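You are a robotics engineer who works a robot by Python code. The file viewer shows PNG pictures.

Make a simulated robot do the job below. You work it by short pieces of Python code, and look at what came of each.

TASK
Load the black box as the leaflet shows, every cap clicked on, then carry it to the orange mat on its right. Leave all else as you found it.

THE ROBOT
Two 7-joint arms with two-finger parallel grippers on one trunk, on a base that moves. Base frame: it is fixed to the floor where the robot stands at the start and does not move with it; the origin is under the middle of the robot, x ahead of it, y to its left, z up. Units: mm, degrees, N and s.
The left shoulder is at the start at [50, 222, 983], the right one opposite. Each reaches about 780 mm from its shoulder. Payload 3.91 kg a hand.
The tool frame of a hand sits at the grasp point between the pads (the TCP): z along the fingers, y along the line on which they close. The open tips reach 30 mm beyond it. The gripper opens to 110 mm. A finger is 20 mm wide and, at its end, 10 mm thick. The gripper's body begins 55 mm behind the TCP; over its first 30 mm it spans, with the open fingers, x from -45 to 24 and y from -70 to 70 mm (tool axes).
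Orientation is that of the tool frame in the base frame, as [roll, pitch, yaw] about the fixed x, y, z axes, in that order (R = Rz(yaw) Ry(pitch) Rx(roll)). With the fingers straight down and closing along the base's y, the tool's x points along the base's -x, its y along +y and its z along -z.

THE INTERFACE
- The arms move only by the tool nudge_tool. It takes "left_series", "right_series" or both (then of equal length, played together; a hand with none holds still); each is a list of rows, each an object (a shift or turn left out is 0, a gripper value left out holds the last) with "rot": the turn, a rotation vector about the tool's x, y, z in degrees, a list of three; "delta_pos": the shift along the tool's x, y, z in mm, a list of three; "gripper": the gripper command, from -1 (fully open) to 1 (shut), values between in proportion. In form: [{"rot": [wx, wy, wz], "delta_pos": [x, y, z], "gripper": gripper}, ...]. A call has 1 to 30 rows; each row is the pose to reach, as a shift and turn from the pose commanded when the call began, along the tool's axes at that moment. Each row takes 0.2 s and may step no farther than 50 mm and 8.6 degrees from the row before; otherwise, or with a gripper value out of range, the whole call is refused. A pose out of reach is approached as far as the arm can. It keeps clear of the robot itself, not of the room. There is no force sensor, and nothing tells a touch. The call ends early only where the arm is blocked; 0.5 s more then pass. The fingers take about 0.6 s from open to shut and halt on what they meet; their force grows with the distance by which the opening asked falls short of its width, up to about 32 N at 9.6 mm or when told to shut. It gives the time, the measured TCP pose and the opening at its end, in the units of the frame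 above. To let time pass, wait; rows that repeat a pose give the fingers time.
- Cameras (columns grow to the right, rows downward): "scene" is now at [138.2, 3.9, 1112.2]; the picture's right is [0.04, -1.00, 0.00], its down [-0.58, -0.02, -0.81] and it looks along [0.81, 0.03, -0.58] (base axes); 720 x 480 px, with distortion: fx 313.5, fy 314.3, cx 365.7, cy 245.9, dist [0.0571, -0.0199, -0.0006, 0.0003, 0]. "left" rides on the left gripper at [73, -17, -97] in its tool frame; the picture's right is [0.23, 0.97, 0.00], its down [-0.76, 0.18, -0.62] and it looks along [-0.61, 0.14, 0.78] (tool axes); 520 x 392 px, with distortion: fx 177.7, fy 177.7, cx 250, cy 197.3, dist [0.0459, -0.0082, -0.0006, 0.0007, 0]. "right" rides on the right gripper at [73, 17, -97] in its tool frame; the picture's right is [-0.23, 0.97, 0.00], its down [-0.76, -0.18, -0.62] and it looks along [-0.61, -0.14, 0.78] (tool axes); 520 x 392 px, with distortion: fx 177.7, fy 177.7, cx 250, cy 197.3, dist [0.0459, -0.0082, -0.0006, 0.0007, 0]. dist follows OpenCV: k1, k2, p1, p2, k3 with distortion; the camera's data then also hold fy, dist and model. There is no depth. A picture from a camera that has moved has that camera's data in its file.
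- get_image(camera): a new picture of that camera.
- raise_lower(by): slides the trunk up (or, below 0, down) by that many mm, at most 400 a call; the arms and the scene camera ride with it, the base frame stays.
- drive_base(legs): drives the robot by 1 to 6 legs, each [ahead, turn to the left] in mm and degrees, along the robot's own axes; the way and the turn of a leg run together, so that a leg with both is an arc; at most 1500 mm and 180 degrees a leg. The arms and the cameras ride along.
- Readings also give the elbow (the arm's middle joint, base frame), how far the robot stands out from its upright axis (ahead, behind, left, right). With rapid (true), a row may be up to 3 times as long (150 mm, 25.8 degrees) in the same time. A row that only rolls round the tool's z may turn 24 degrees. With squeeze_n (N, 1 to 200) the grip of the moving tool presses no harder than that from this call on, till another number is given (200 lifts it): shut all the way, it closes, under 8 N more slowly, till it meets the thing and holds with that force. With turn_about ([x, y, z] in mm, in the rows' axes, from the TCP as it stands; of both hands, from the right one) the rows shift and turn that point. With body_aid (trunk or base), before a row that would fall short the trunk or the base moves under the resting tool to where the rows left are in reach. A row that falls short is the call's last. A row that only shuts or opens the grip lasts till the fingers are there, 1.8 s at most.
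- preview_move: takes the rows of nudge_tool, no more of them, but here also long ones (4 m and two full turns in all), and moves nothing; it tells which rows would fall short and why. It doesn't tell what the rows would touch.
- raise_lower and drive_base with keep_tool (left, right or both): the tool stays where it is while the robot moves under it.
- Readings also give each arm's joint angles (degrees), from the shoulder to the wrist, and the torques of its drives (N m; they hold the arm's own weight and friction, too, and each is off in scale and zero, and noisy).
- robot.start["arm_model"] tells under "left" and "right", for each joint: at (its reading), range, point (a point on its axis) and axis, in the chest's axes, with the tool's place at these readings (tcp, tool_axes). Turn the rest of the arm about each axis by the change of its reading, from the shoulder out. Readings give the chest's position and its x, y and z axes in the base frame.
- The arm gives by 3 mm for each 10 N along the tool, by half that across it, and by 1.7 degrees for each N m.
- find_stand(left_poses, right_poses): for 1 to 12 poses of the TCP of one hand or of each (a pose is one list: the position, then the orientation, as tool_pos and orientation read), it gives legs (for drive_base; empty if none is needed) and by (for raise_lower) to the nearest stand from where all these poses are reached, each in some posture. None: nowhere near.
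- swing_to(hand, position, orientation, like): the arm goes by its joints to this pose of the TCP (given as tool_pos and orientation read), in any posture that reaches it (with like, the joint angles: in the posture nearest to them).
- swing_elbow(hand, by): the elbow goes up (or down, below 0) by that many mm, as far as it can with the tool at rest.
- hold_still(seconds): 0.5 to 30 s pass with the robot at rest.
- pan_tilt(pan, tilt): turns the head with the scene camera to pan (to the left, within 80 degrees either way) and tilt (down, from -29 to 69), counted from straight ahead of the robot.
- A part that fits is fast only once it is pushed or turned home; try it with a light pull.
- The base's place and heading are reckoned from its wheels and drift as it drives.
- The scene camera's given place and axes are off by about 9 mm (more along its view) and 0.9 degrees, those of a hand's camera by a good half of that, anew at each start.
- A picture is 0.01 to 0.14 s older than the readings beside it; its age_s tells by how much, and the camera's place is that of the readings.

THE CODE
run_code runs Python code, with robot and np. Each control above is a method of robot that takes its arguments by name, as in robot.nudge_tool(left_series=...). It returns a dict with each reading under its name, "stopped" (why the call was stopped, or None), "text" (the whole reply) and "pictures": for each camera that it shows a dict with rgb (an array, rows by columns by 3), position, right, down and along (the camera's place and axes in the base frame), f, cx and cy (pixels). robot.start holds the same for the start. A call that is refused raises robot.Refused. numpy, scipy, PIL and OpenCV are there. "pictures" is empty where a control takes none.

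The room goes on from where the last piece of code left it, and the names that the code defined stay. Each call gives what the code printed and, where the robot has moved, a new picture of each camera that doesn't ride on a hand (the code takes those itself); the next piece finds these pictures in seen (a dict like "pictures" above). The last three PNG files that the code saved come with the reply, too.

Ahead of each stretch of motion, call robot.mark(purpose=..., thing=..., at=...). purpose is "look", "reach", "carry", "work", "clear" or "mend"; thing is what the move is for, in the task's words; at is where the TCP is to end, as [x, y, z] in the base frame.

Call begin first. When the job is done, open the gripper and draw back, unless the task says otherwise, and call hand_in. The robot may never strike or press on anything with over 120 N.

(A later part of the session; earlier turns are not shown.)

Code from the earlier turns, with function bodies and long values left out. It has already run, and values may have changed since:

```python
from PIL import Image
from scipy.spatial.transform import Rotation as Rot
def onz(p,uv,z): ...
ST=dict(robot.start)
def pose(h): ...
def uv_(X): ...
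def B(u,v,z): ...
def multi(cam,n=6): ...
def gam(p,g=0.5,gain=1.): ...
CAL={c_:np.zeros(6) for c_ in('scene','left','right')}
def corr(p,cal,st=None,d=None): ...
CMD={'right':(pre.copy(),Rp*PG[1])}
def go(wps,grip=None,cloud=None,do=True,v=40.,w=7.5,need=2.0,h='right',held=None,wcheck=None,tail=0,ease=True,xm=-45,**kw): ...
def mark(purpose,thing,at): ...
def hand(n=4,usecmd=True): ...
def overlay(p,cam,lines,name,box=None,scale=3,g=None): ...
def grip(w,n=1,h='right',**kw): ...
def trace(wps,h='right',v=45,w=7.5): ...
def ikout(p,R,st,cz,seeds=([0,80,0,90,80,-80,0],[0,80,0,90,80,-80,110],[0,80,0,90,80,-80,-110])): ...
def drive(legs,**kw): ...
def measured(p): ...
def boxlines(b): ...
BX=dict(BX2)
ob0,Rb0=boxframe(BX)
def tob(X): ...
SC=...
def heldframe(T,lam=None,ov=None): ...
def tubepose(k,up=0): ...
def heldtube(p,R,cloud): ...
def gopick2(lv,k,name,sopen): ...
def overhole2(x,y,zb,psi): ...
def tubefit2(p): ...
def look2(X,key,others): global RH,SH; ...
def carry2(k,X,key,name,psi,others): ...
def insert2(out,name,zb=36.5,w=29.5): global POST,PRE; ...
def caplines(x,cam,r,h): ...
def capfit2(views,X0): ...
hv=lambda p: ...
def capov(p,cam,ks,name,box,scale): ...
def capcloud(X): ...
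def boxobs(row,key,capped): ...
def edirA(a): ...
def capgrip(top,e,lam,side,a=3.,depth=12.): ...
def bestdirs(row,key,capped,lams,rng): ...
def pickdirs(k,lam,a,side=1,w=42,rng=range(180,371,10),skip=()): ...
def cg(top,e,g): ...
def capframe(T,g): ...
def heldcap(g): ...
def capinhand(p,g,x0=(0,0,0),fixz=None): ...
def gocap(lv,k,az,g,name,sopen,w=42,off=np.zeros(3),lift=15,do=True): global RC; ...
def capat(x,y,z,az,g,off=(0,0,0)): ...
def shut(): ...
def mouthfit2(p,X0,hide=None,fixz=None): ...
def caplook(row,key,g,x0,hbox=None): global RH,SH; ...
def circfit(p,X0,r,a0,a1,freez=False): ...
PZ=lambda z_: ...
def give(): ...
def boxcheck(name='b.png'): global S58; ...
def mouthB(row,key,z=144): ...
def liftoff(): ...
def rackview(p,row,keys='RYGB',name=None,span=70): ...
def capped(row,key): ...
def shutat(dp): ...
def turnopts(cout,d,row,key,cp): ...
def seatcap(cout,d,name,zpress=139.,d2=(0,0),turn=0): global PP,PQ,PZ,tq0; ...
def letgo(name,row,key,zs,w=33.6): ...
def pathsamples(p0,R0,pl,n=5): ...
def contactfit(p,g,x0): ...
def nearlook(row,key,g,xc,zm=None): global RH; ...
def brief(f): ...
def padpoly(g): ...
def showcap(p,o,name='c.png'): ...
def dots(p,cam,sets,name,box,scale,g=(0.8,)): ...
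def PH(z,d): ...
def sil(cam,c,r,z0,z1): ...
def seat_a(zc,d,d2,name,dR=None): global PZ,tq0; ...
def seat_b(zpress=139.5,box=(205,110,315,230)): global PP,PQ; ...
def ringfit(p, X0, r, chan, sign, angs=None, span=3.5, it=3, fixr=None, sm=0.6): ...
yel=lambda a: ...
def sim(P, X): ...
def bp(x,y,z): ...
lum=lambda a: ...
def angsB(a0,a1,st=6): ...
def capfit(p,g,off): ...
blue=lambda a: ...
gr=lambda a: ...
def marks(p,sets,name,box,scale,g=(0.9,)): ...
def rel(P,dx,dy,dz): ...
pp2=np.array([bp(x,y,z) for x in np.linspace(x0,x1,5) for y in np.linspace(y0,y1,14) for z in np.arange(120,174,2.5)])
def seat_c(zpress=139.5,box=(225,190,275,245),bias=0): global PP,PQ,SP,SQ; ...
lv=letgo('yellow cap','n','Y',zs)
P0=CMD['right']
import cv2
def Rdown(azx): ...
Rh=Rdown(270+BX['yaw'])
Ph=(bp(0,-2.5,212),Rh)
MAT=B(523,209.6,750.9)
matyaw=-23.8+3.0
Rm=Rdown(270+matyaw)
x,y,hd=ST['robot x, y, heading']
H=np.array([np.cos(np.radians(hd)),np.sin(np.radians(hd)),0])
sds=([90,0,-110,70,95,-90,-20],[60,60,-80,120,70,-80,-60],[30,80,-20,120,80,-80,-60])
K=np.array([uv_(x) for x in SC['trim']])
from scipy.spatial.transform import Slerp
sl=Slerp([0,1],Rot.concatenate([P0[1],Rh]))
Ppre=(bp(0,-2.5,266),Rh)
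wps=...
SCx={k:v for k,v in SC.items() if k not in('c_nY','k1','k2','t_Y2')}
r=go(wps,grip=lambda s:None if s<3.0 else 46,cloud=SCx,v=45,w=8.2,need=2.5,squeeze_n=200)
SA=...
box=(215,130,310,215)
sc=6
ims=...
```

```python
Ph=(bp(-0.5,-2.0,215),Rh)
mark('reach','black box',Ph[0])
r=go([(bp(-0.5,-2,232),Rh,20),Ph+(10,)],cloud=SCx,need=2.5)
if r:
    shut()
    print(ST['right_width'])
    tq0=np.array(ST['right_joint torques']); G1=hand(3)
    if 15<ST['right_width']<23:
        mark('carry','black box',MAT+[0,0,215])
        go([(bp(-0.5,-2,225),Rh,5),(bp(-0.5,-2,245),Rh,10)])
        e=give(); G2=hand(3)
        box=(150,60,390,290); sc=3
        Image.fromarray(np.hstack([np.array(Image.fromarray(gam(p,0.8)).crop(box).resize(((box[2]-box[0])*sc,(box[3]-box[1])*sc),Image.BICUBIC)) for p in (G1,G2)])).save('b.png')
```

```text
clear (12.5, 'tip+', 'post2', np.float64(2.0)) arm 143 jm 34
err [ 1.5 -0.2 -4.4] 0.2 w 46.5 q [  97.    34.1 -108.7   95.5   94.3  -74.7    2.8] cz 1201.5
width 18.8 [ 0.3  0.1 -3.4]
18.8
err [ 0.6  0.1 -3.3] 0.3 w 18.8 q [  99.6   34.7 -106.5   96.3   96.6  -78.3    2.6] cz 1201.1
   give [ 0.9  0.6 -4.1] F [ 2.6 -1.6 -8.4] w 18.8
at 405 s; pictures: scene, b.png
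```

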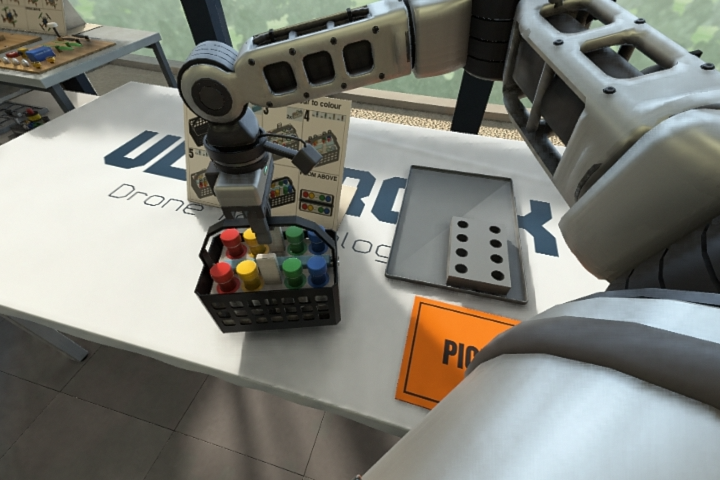

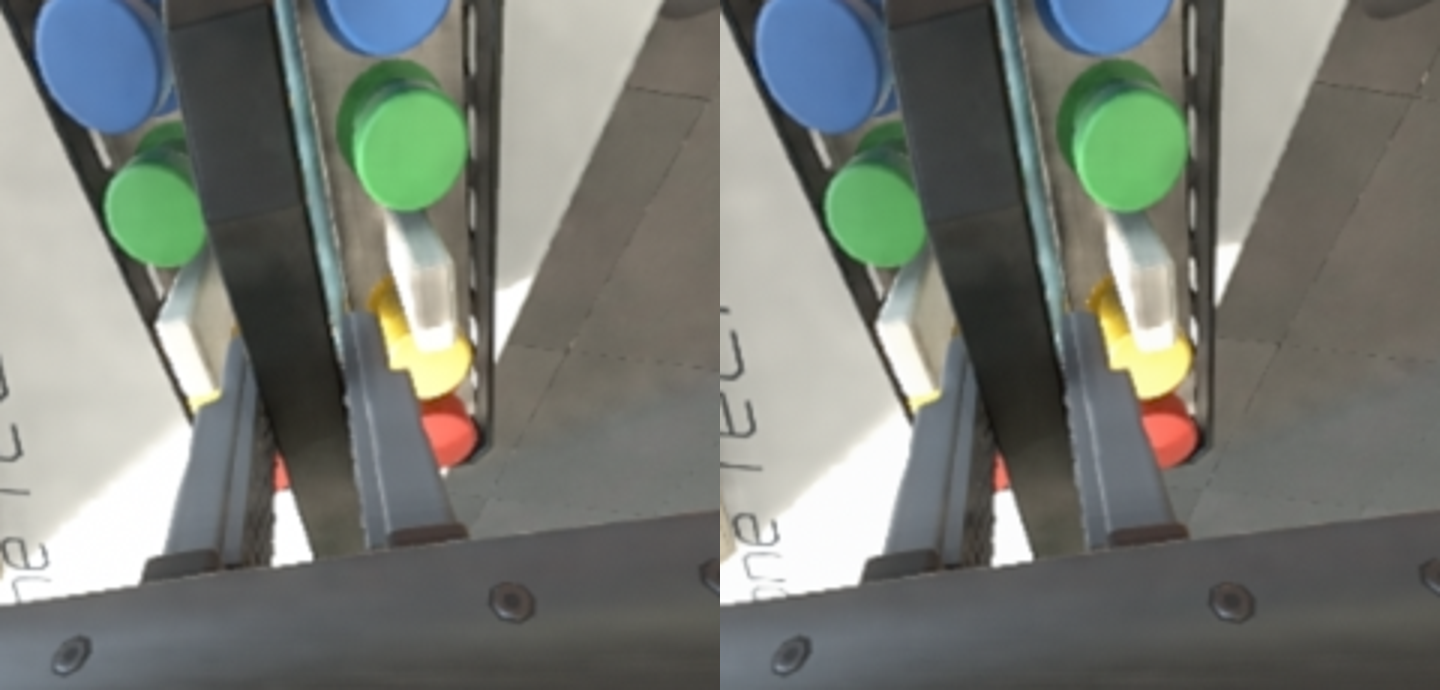

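```python
Pc=CMD['right']; BK=160
Pm=(MAT+BK*H+np.array([0,0,288.]),Rm)
sl=Slerp([0,1],Rot.concatenate([Pc[1],Rm]))
mid=lambda t,z:(np.r_[(Pc[0]*(1-t)+Pm[0]*t)[:2],750.9+z],sl(t))
wps=[mid(0.06,268)+(16,),mid(0.25,285)+(24,),mid(0.85,288)+(28,),Pm+(16,)]
r=go(wps,v=28,w=4,do=False); trace(wps)
```

```text
rows 14 every row is in reach
0.28 [  99.   36. -104.   97.   96.  -81.    2.] 0.0 34 [ 613.  334. 1236.]
0.83 [  99.   38. -102.   98.   97.  -83.    3.] 0.0 32 [ 617.  324. 1238.]
1.29 [ 100.   42. -101.  102.   97.  -85.    4.] 0.0 30 [ 623.  305. 1239.]
1.71 [ 101.   46. -100.  106.   97.  -86.    5.] 0.0 29 [ 629.  283. 1240.]
2.05 [ 102.   51. -100.  109.   97.  -87.    6.] 0.0 28 [ 634.  259. 1240.]
2.21 [ 102.   56. -100.  113.   96.  -88.    7.] 0.0 27 [ 637.  231. 1237.]
2.38 [ 103.   62. -100.  117.   96.  -88.    7.] 0.0 27 [ 638.  202. 1233.]
2.54 [ 103.   67. -100.  119.   95.  -90.    6.] 0.0 25 [ 636.  173. 1227.]
2.7 [103.  73. -99. 122.  95. -91.   5.] 0.0 22 [ 631.  144. 1222.]
2.87 [103.  79. -98. 124.  94. -92.   3.] 0.0 20 [ 623.  116. 1215.]
3.07 [102.  84. -96. 125.  94. -94.   1.] 0.0 19 [ 613.   91. 1209.]
3.44 [100.  87. -94. 126.  94. -94.  -0.] 0.0 18 [ 606.   77. 1205.]
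3.81 [ 99.  91. -92. 126.  94. -95.  -2.] 0.0 18 [ 598.   62. 1203.]
4.0 [ 97.  92. -90. 126.  93. -95.  -3.] 0.0 18 [ 594.   56. 1202.]
at 405 s; pictures: scene
```

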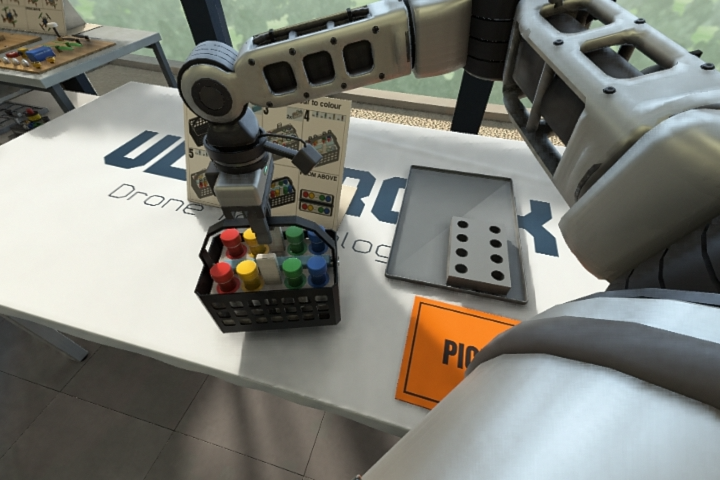

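```python
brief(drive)
mark('carry','black box',MAT+[0,0,215])
r=go(wps,v=28,w=4)
if r and 16<ST['right_width']<22:
    drive([[-BK,0]])
    print(ST['robot x, y, heading'],uv_(pose('right')[0]),uv_(CMD['right'][0]),ST['right_width'],ST['chest position'])
    RA=hand(5); SA=multi('scene',5)
    Image.fromarray(gam(RA,0.9)).resize((1040,784),Image.BICUBIC).save('b.png')
```

```text
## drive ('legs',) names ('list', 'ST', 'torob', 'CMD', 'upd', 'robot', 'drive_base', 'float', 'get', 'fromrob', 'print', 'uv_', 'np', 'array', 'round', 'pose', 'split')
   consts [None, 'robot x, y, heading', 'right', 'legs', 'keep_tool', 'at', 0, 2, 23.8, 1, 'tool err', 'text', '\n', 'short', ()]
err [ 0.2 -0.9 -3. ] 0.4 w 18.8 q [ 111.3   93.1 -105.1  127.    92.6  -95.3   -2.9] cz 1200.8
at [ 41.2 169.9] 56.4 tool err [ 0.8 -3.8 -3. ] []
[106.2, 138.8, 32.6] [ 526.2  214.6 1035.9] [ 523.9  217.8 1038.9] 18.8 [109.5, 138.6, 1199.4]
at 410 s; pictures: scene, b.png
```

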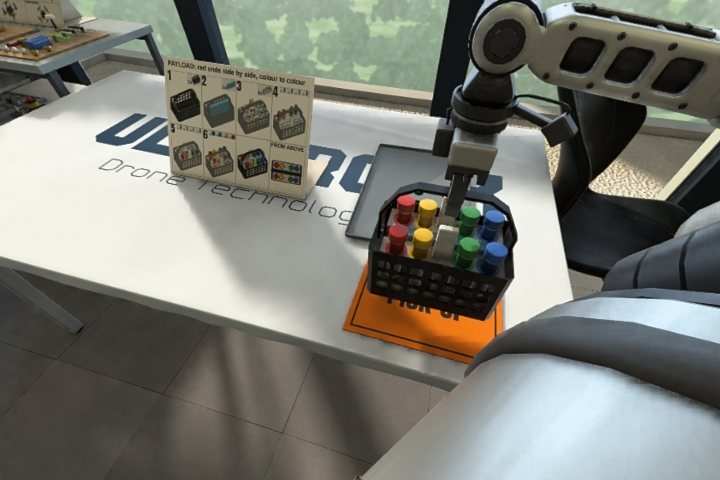

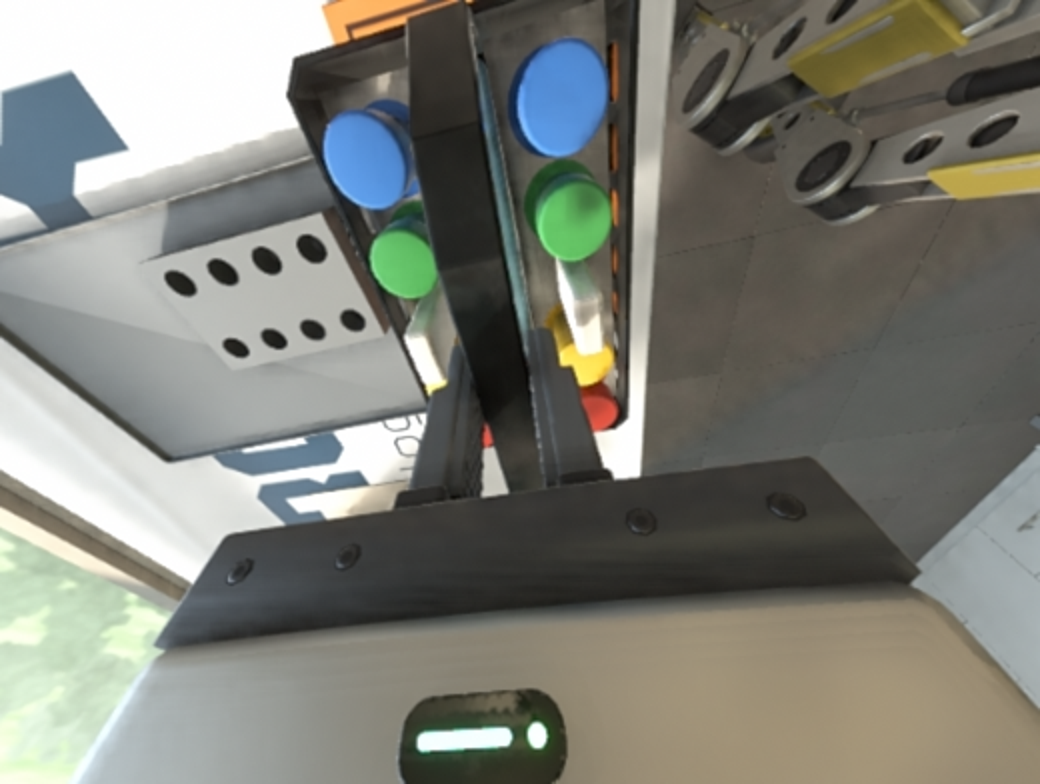

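```python
cam=corr(SA,CAL['scene'])
a=np.asarray(SA['rgb'],float); m=((a[...,0]-a[...,2])>70)&(a[...,0]>1.35*a[...,1]); m[:255]=False; m[:,:330]=False
m=cv2.morphologyEx(m.astype(np.uint8),cv2.MORPH_CLOSE,np.ones((5,5),np.uint8))
cs,_=cv2.findContours(m,cv2.RETR_EXTERNAL,cv2.CHAIN_APPROX_NONE); c=max(cs,key=cv2.contourArea)
for q in cv2.approxPolyDP(c,1.8,True)[:,0,:]: print(q,uv_(onz(cam,q.astype(float),751.5)))
for q in ([323,6],[334,42]): print('hand',uv_(onz(RA['cam'],np.array(q)/2-.25,751.5)))
ed=lambda c,yaw,l,w,z:[np.array([c+Rot.from_euler('z',yaw,degrees=True).apply([sx*w,sy*l,0])*1+[0,0,z] for sx,sy in pts_]) for pts_ in ([(np.interp(t,[0,1,2,3,4],[1,1,-1,-1,1]),np.interp(t,[0,1,2,3,4],[1,-1,-1,1,1])) for t in np.linspace(0,4,81)],)]
overlay(SA,cam,ed(MAT,matyaw,149,104,0.6),'a.png',box=(320,170,540,380),scale=4,g=(0.9,))
```

```text
[343 325] [418.7 355.2 751.5]
[344 329] [411.5 350.3 751.5]
[468 363] [423.6 116.5 751.5]
[473 355] [441.6 109.4 751.5]
[502 331] [508.9  61.2 751.5]
[501 300] [581.1  65.5 751.5]
[485 320] [522.2  93.6 751.5]
[462 315] [518.2 137.8 751.5]
[454 316] [510.5 152.6 751.5]
[434 308] [515.4 193.6 751.5]
[419 308] [505.1 222.5 751.5]
[418 305] [511.4 225.9 751.5]
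[400 303] [503.7 262.1 751.5]
[398 300] [509.3 267.8 751.5]
[387 303] [494.8 287.5 751.5]
[385 297] [507.4 295.5 751.5]
[372 294] [505.4 323.5 751.5]
[366 288] [515.7 340.3 751.5]
[367 261] [587.5 361.8 751.5]
hand [631.3  69.1 751.5]
hand [631.7  86.8 751.5]
at 410 s; pictures: a.png
```

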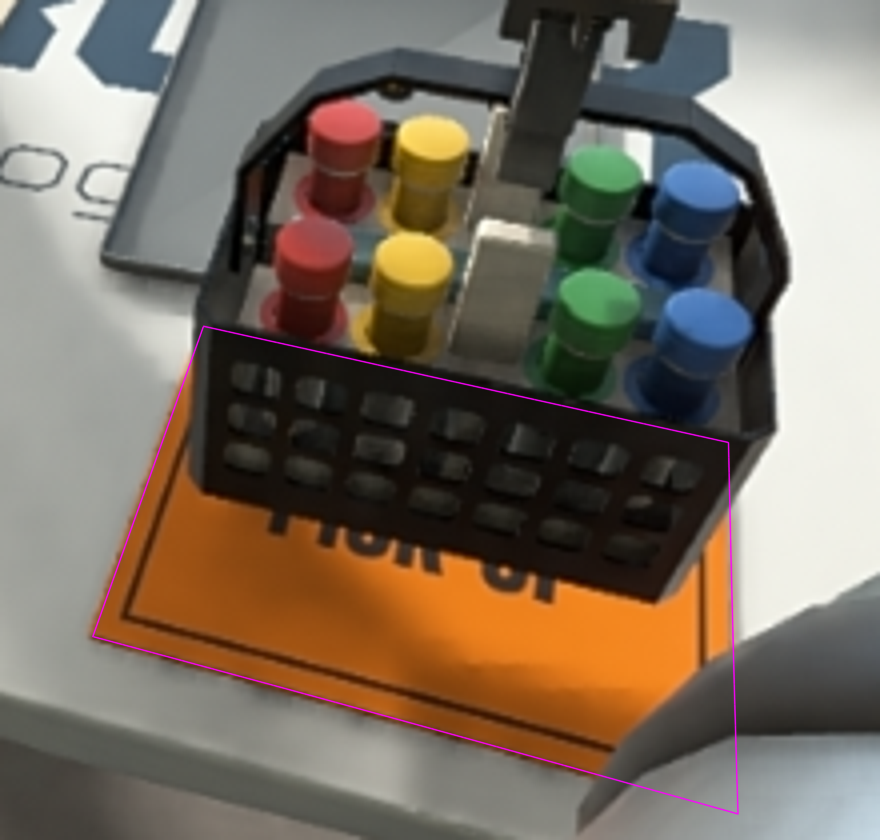

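```python
Rm2=CMD['right'][1]
tq0=np.array(ST['right_joint torques'])
PD=lambda z:(B(520.9,213.2,750.9+z),Rm2)
mark('carry','black box',PD(215.5)[0])
r=go([PD(245)+(20,),PD(226)+(10,),PD(214.5)+(4,)])
e=give()
G3=hand(3)
box=(150,60,390,290); sc=3
Image.fromarray(np.hstack([np.array(Image.fromarray(gam(p,0.8)).crop(box).resize(((box[2]-box[0])*sc,(box[3]-box[1])*sc),Image.BICUBIC)) for p in (G1,G3)])).save('b.png')
print(uv_(pose('right')[0]))
```

```text
err [ 1.5 -3.3  0.6] 0.4 w 18.8 q [ 101.9   93.5 -111.4  127.3   83.2  -82.8   -2.7] cz 1200.2
   give [ 2.  -3.7  0.5] F [0.7 4.3 5.2] w 18.8
[523.6 210.8 966. ]
at 412 s; pictures: scene, b.png
```

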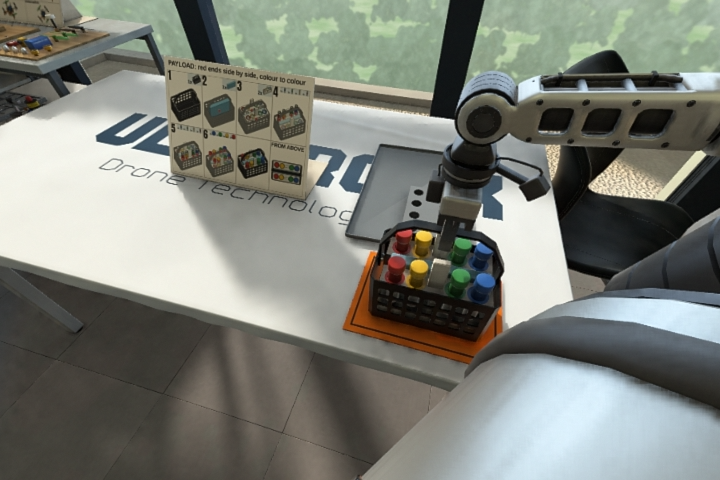

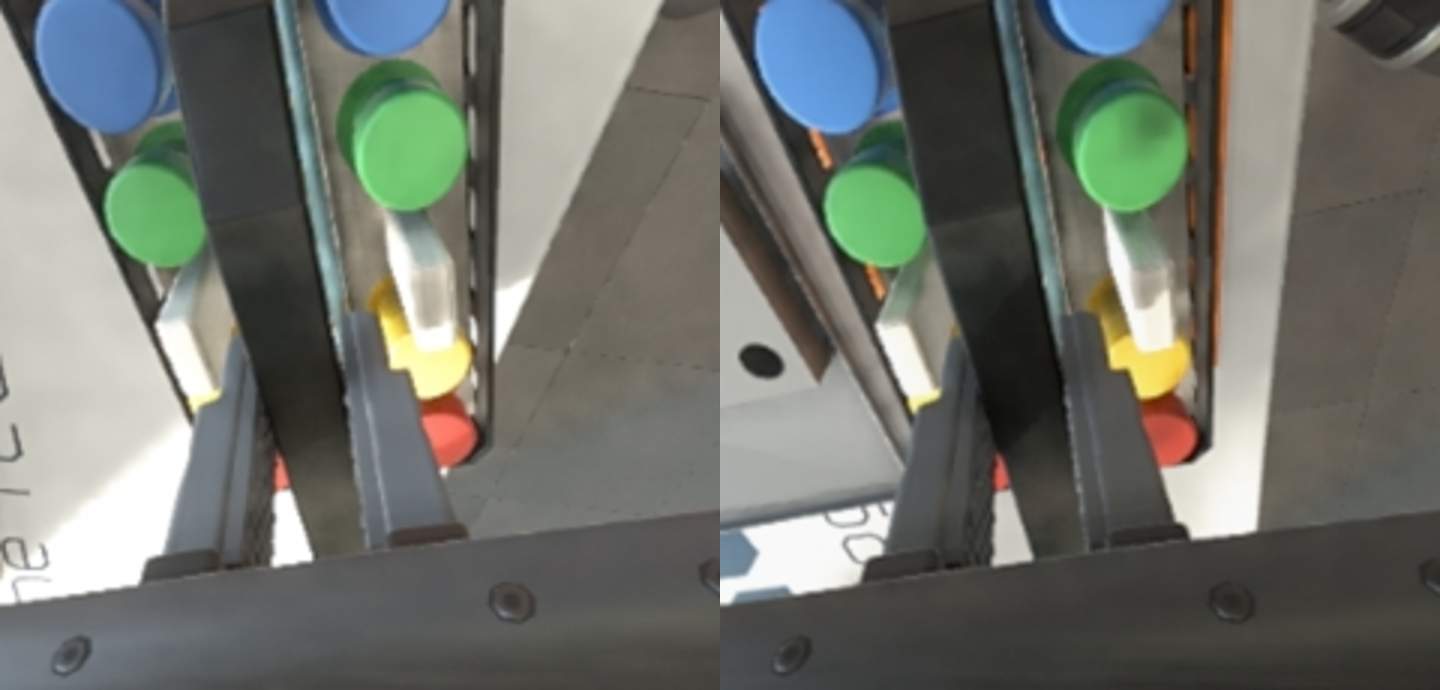

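```python
mark('clear','black box',PD(335)[0])
grip(44)
r=go([PD(255)+(18,),PD(335)+(35,)],grip=lambda s:None if s<1.15 else 110)
print(ST['right_width'],uv_(pose('right')[0]))
SF=multi('scene',6); RF=hand(5)
Image.fromarray(gam(SF,0.8)).crop((330,205,530,375)).resize((200*5,170*5),Image.BICUBIC).save('a.png')
Image.fromarray(gam(RF,0.9)).crop((60,0,440,300)).resize((380*3,300*3),Image.BICUBIC).save('b.png')
```

```text
width 43.8
err [ 1.1 -4.7 -1. ] 0.5 w 110.0 q [ 110.9   92.3  -94.2  126.4   98.9 -103.5   -1.9] cz 1200.0
110.0 [ 523.8  209.4 1084.9]
at 415 s; pictures: scene, a.png, b.png
```

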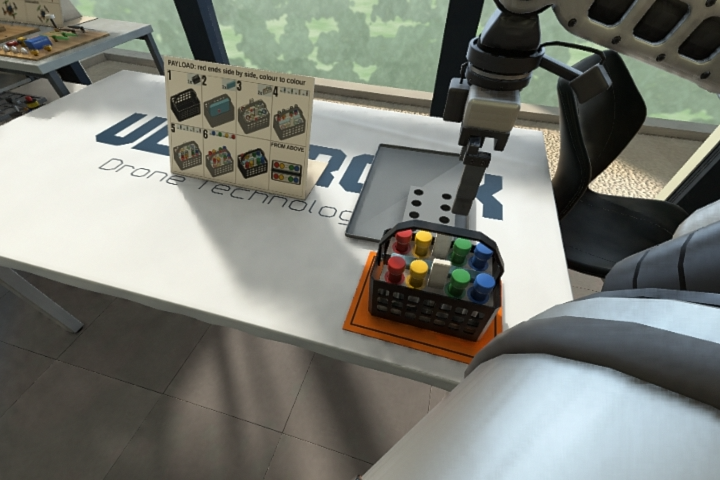

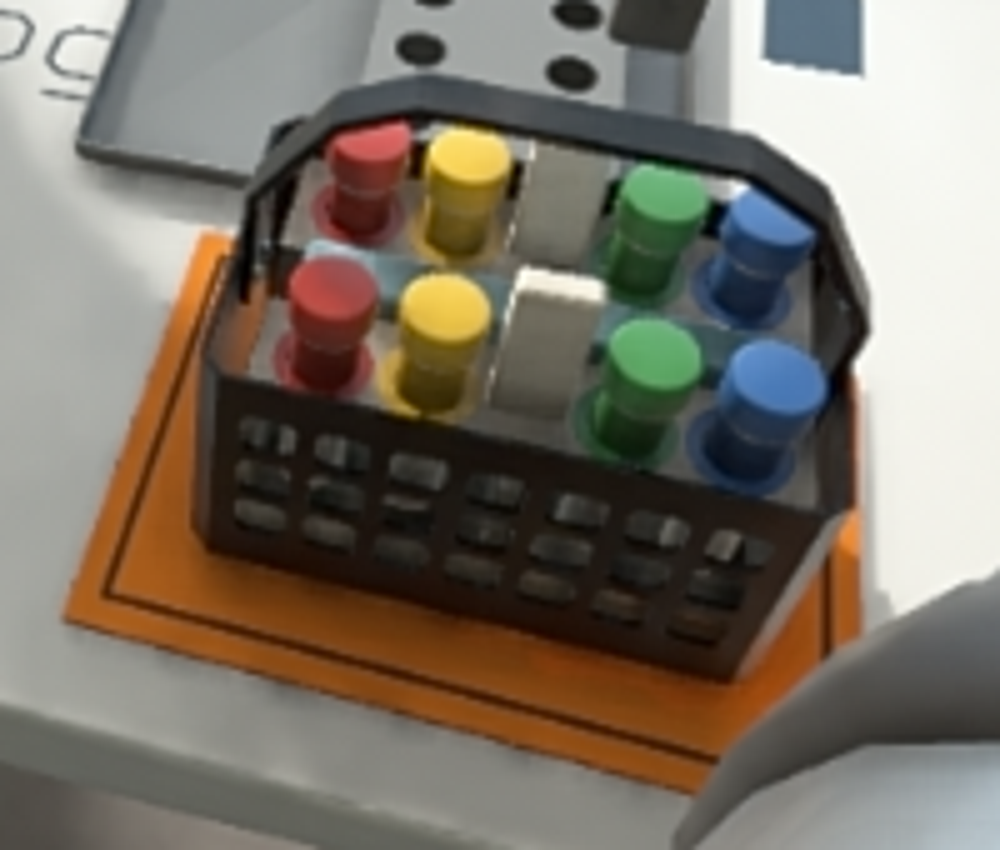

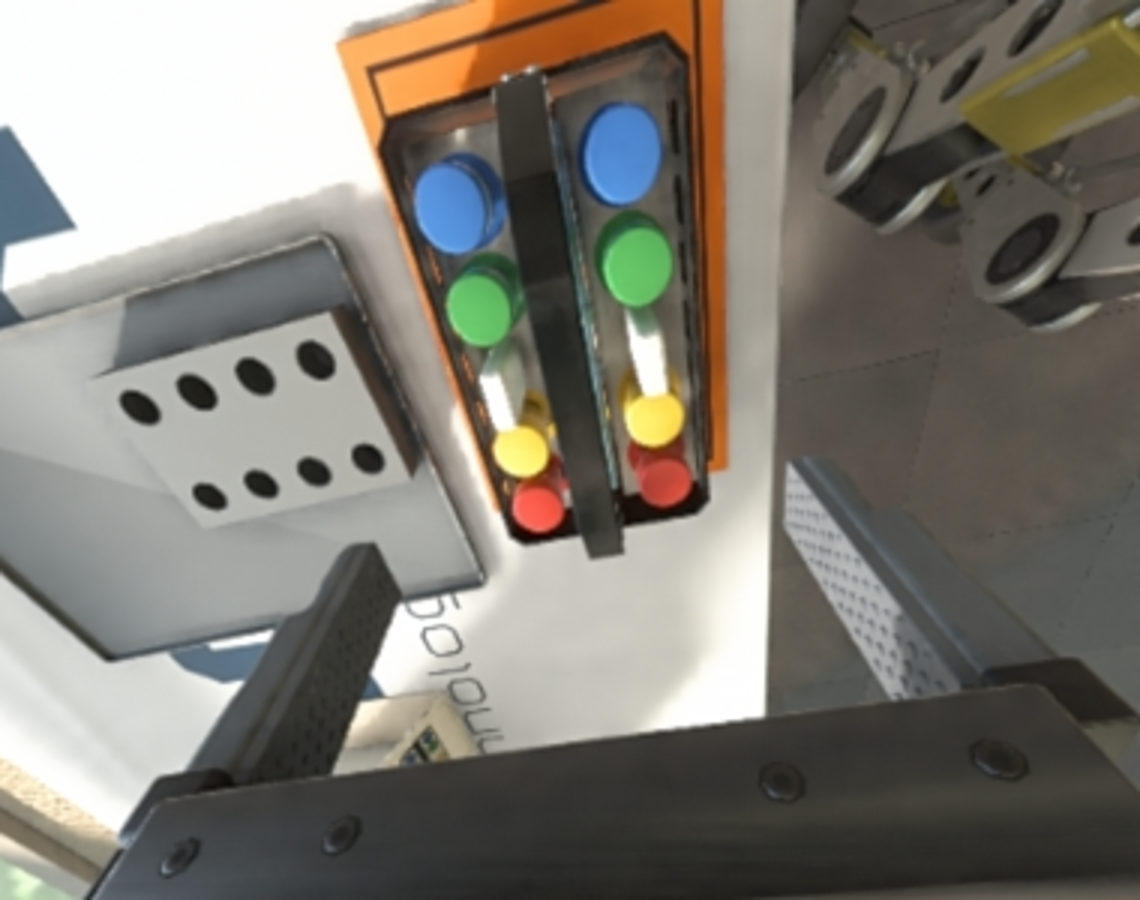

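```python
Image.fromarray(gam(SF,0.9)).crop((160,55,320,200)).resize((160*6,145*6),Image.BICUBIC).save('a.png')
```

```text
at 415 s; pictures: a.png
```

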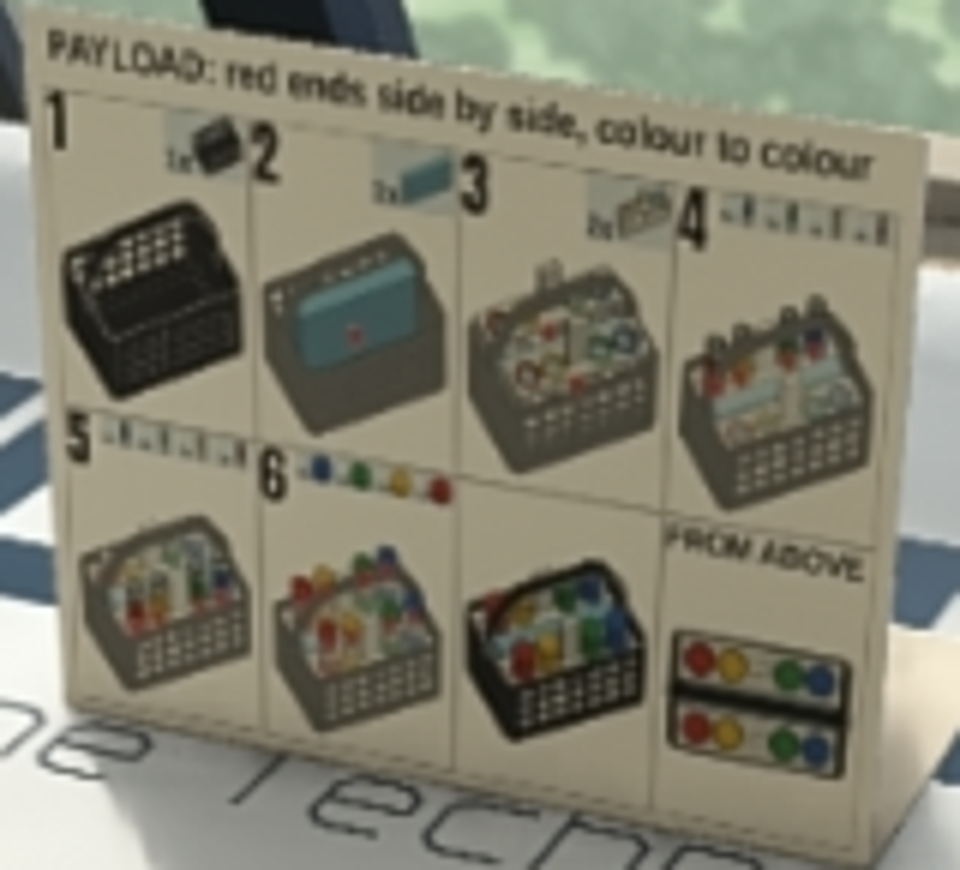

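Request:
hand_in()

```text
Handed in.
```

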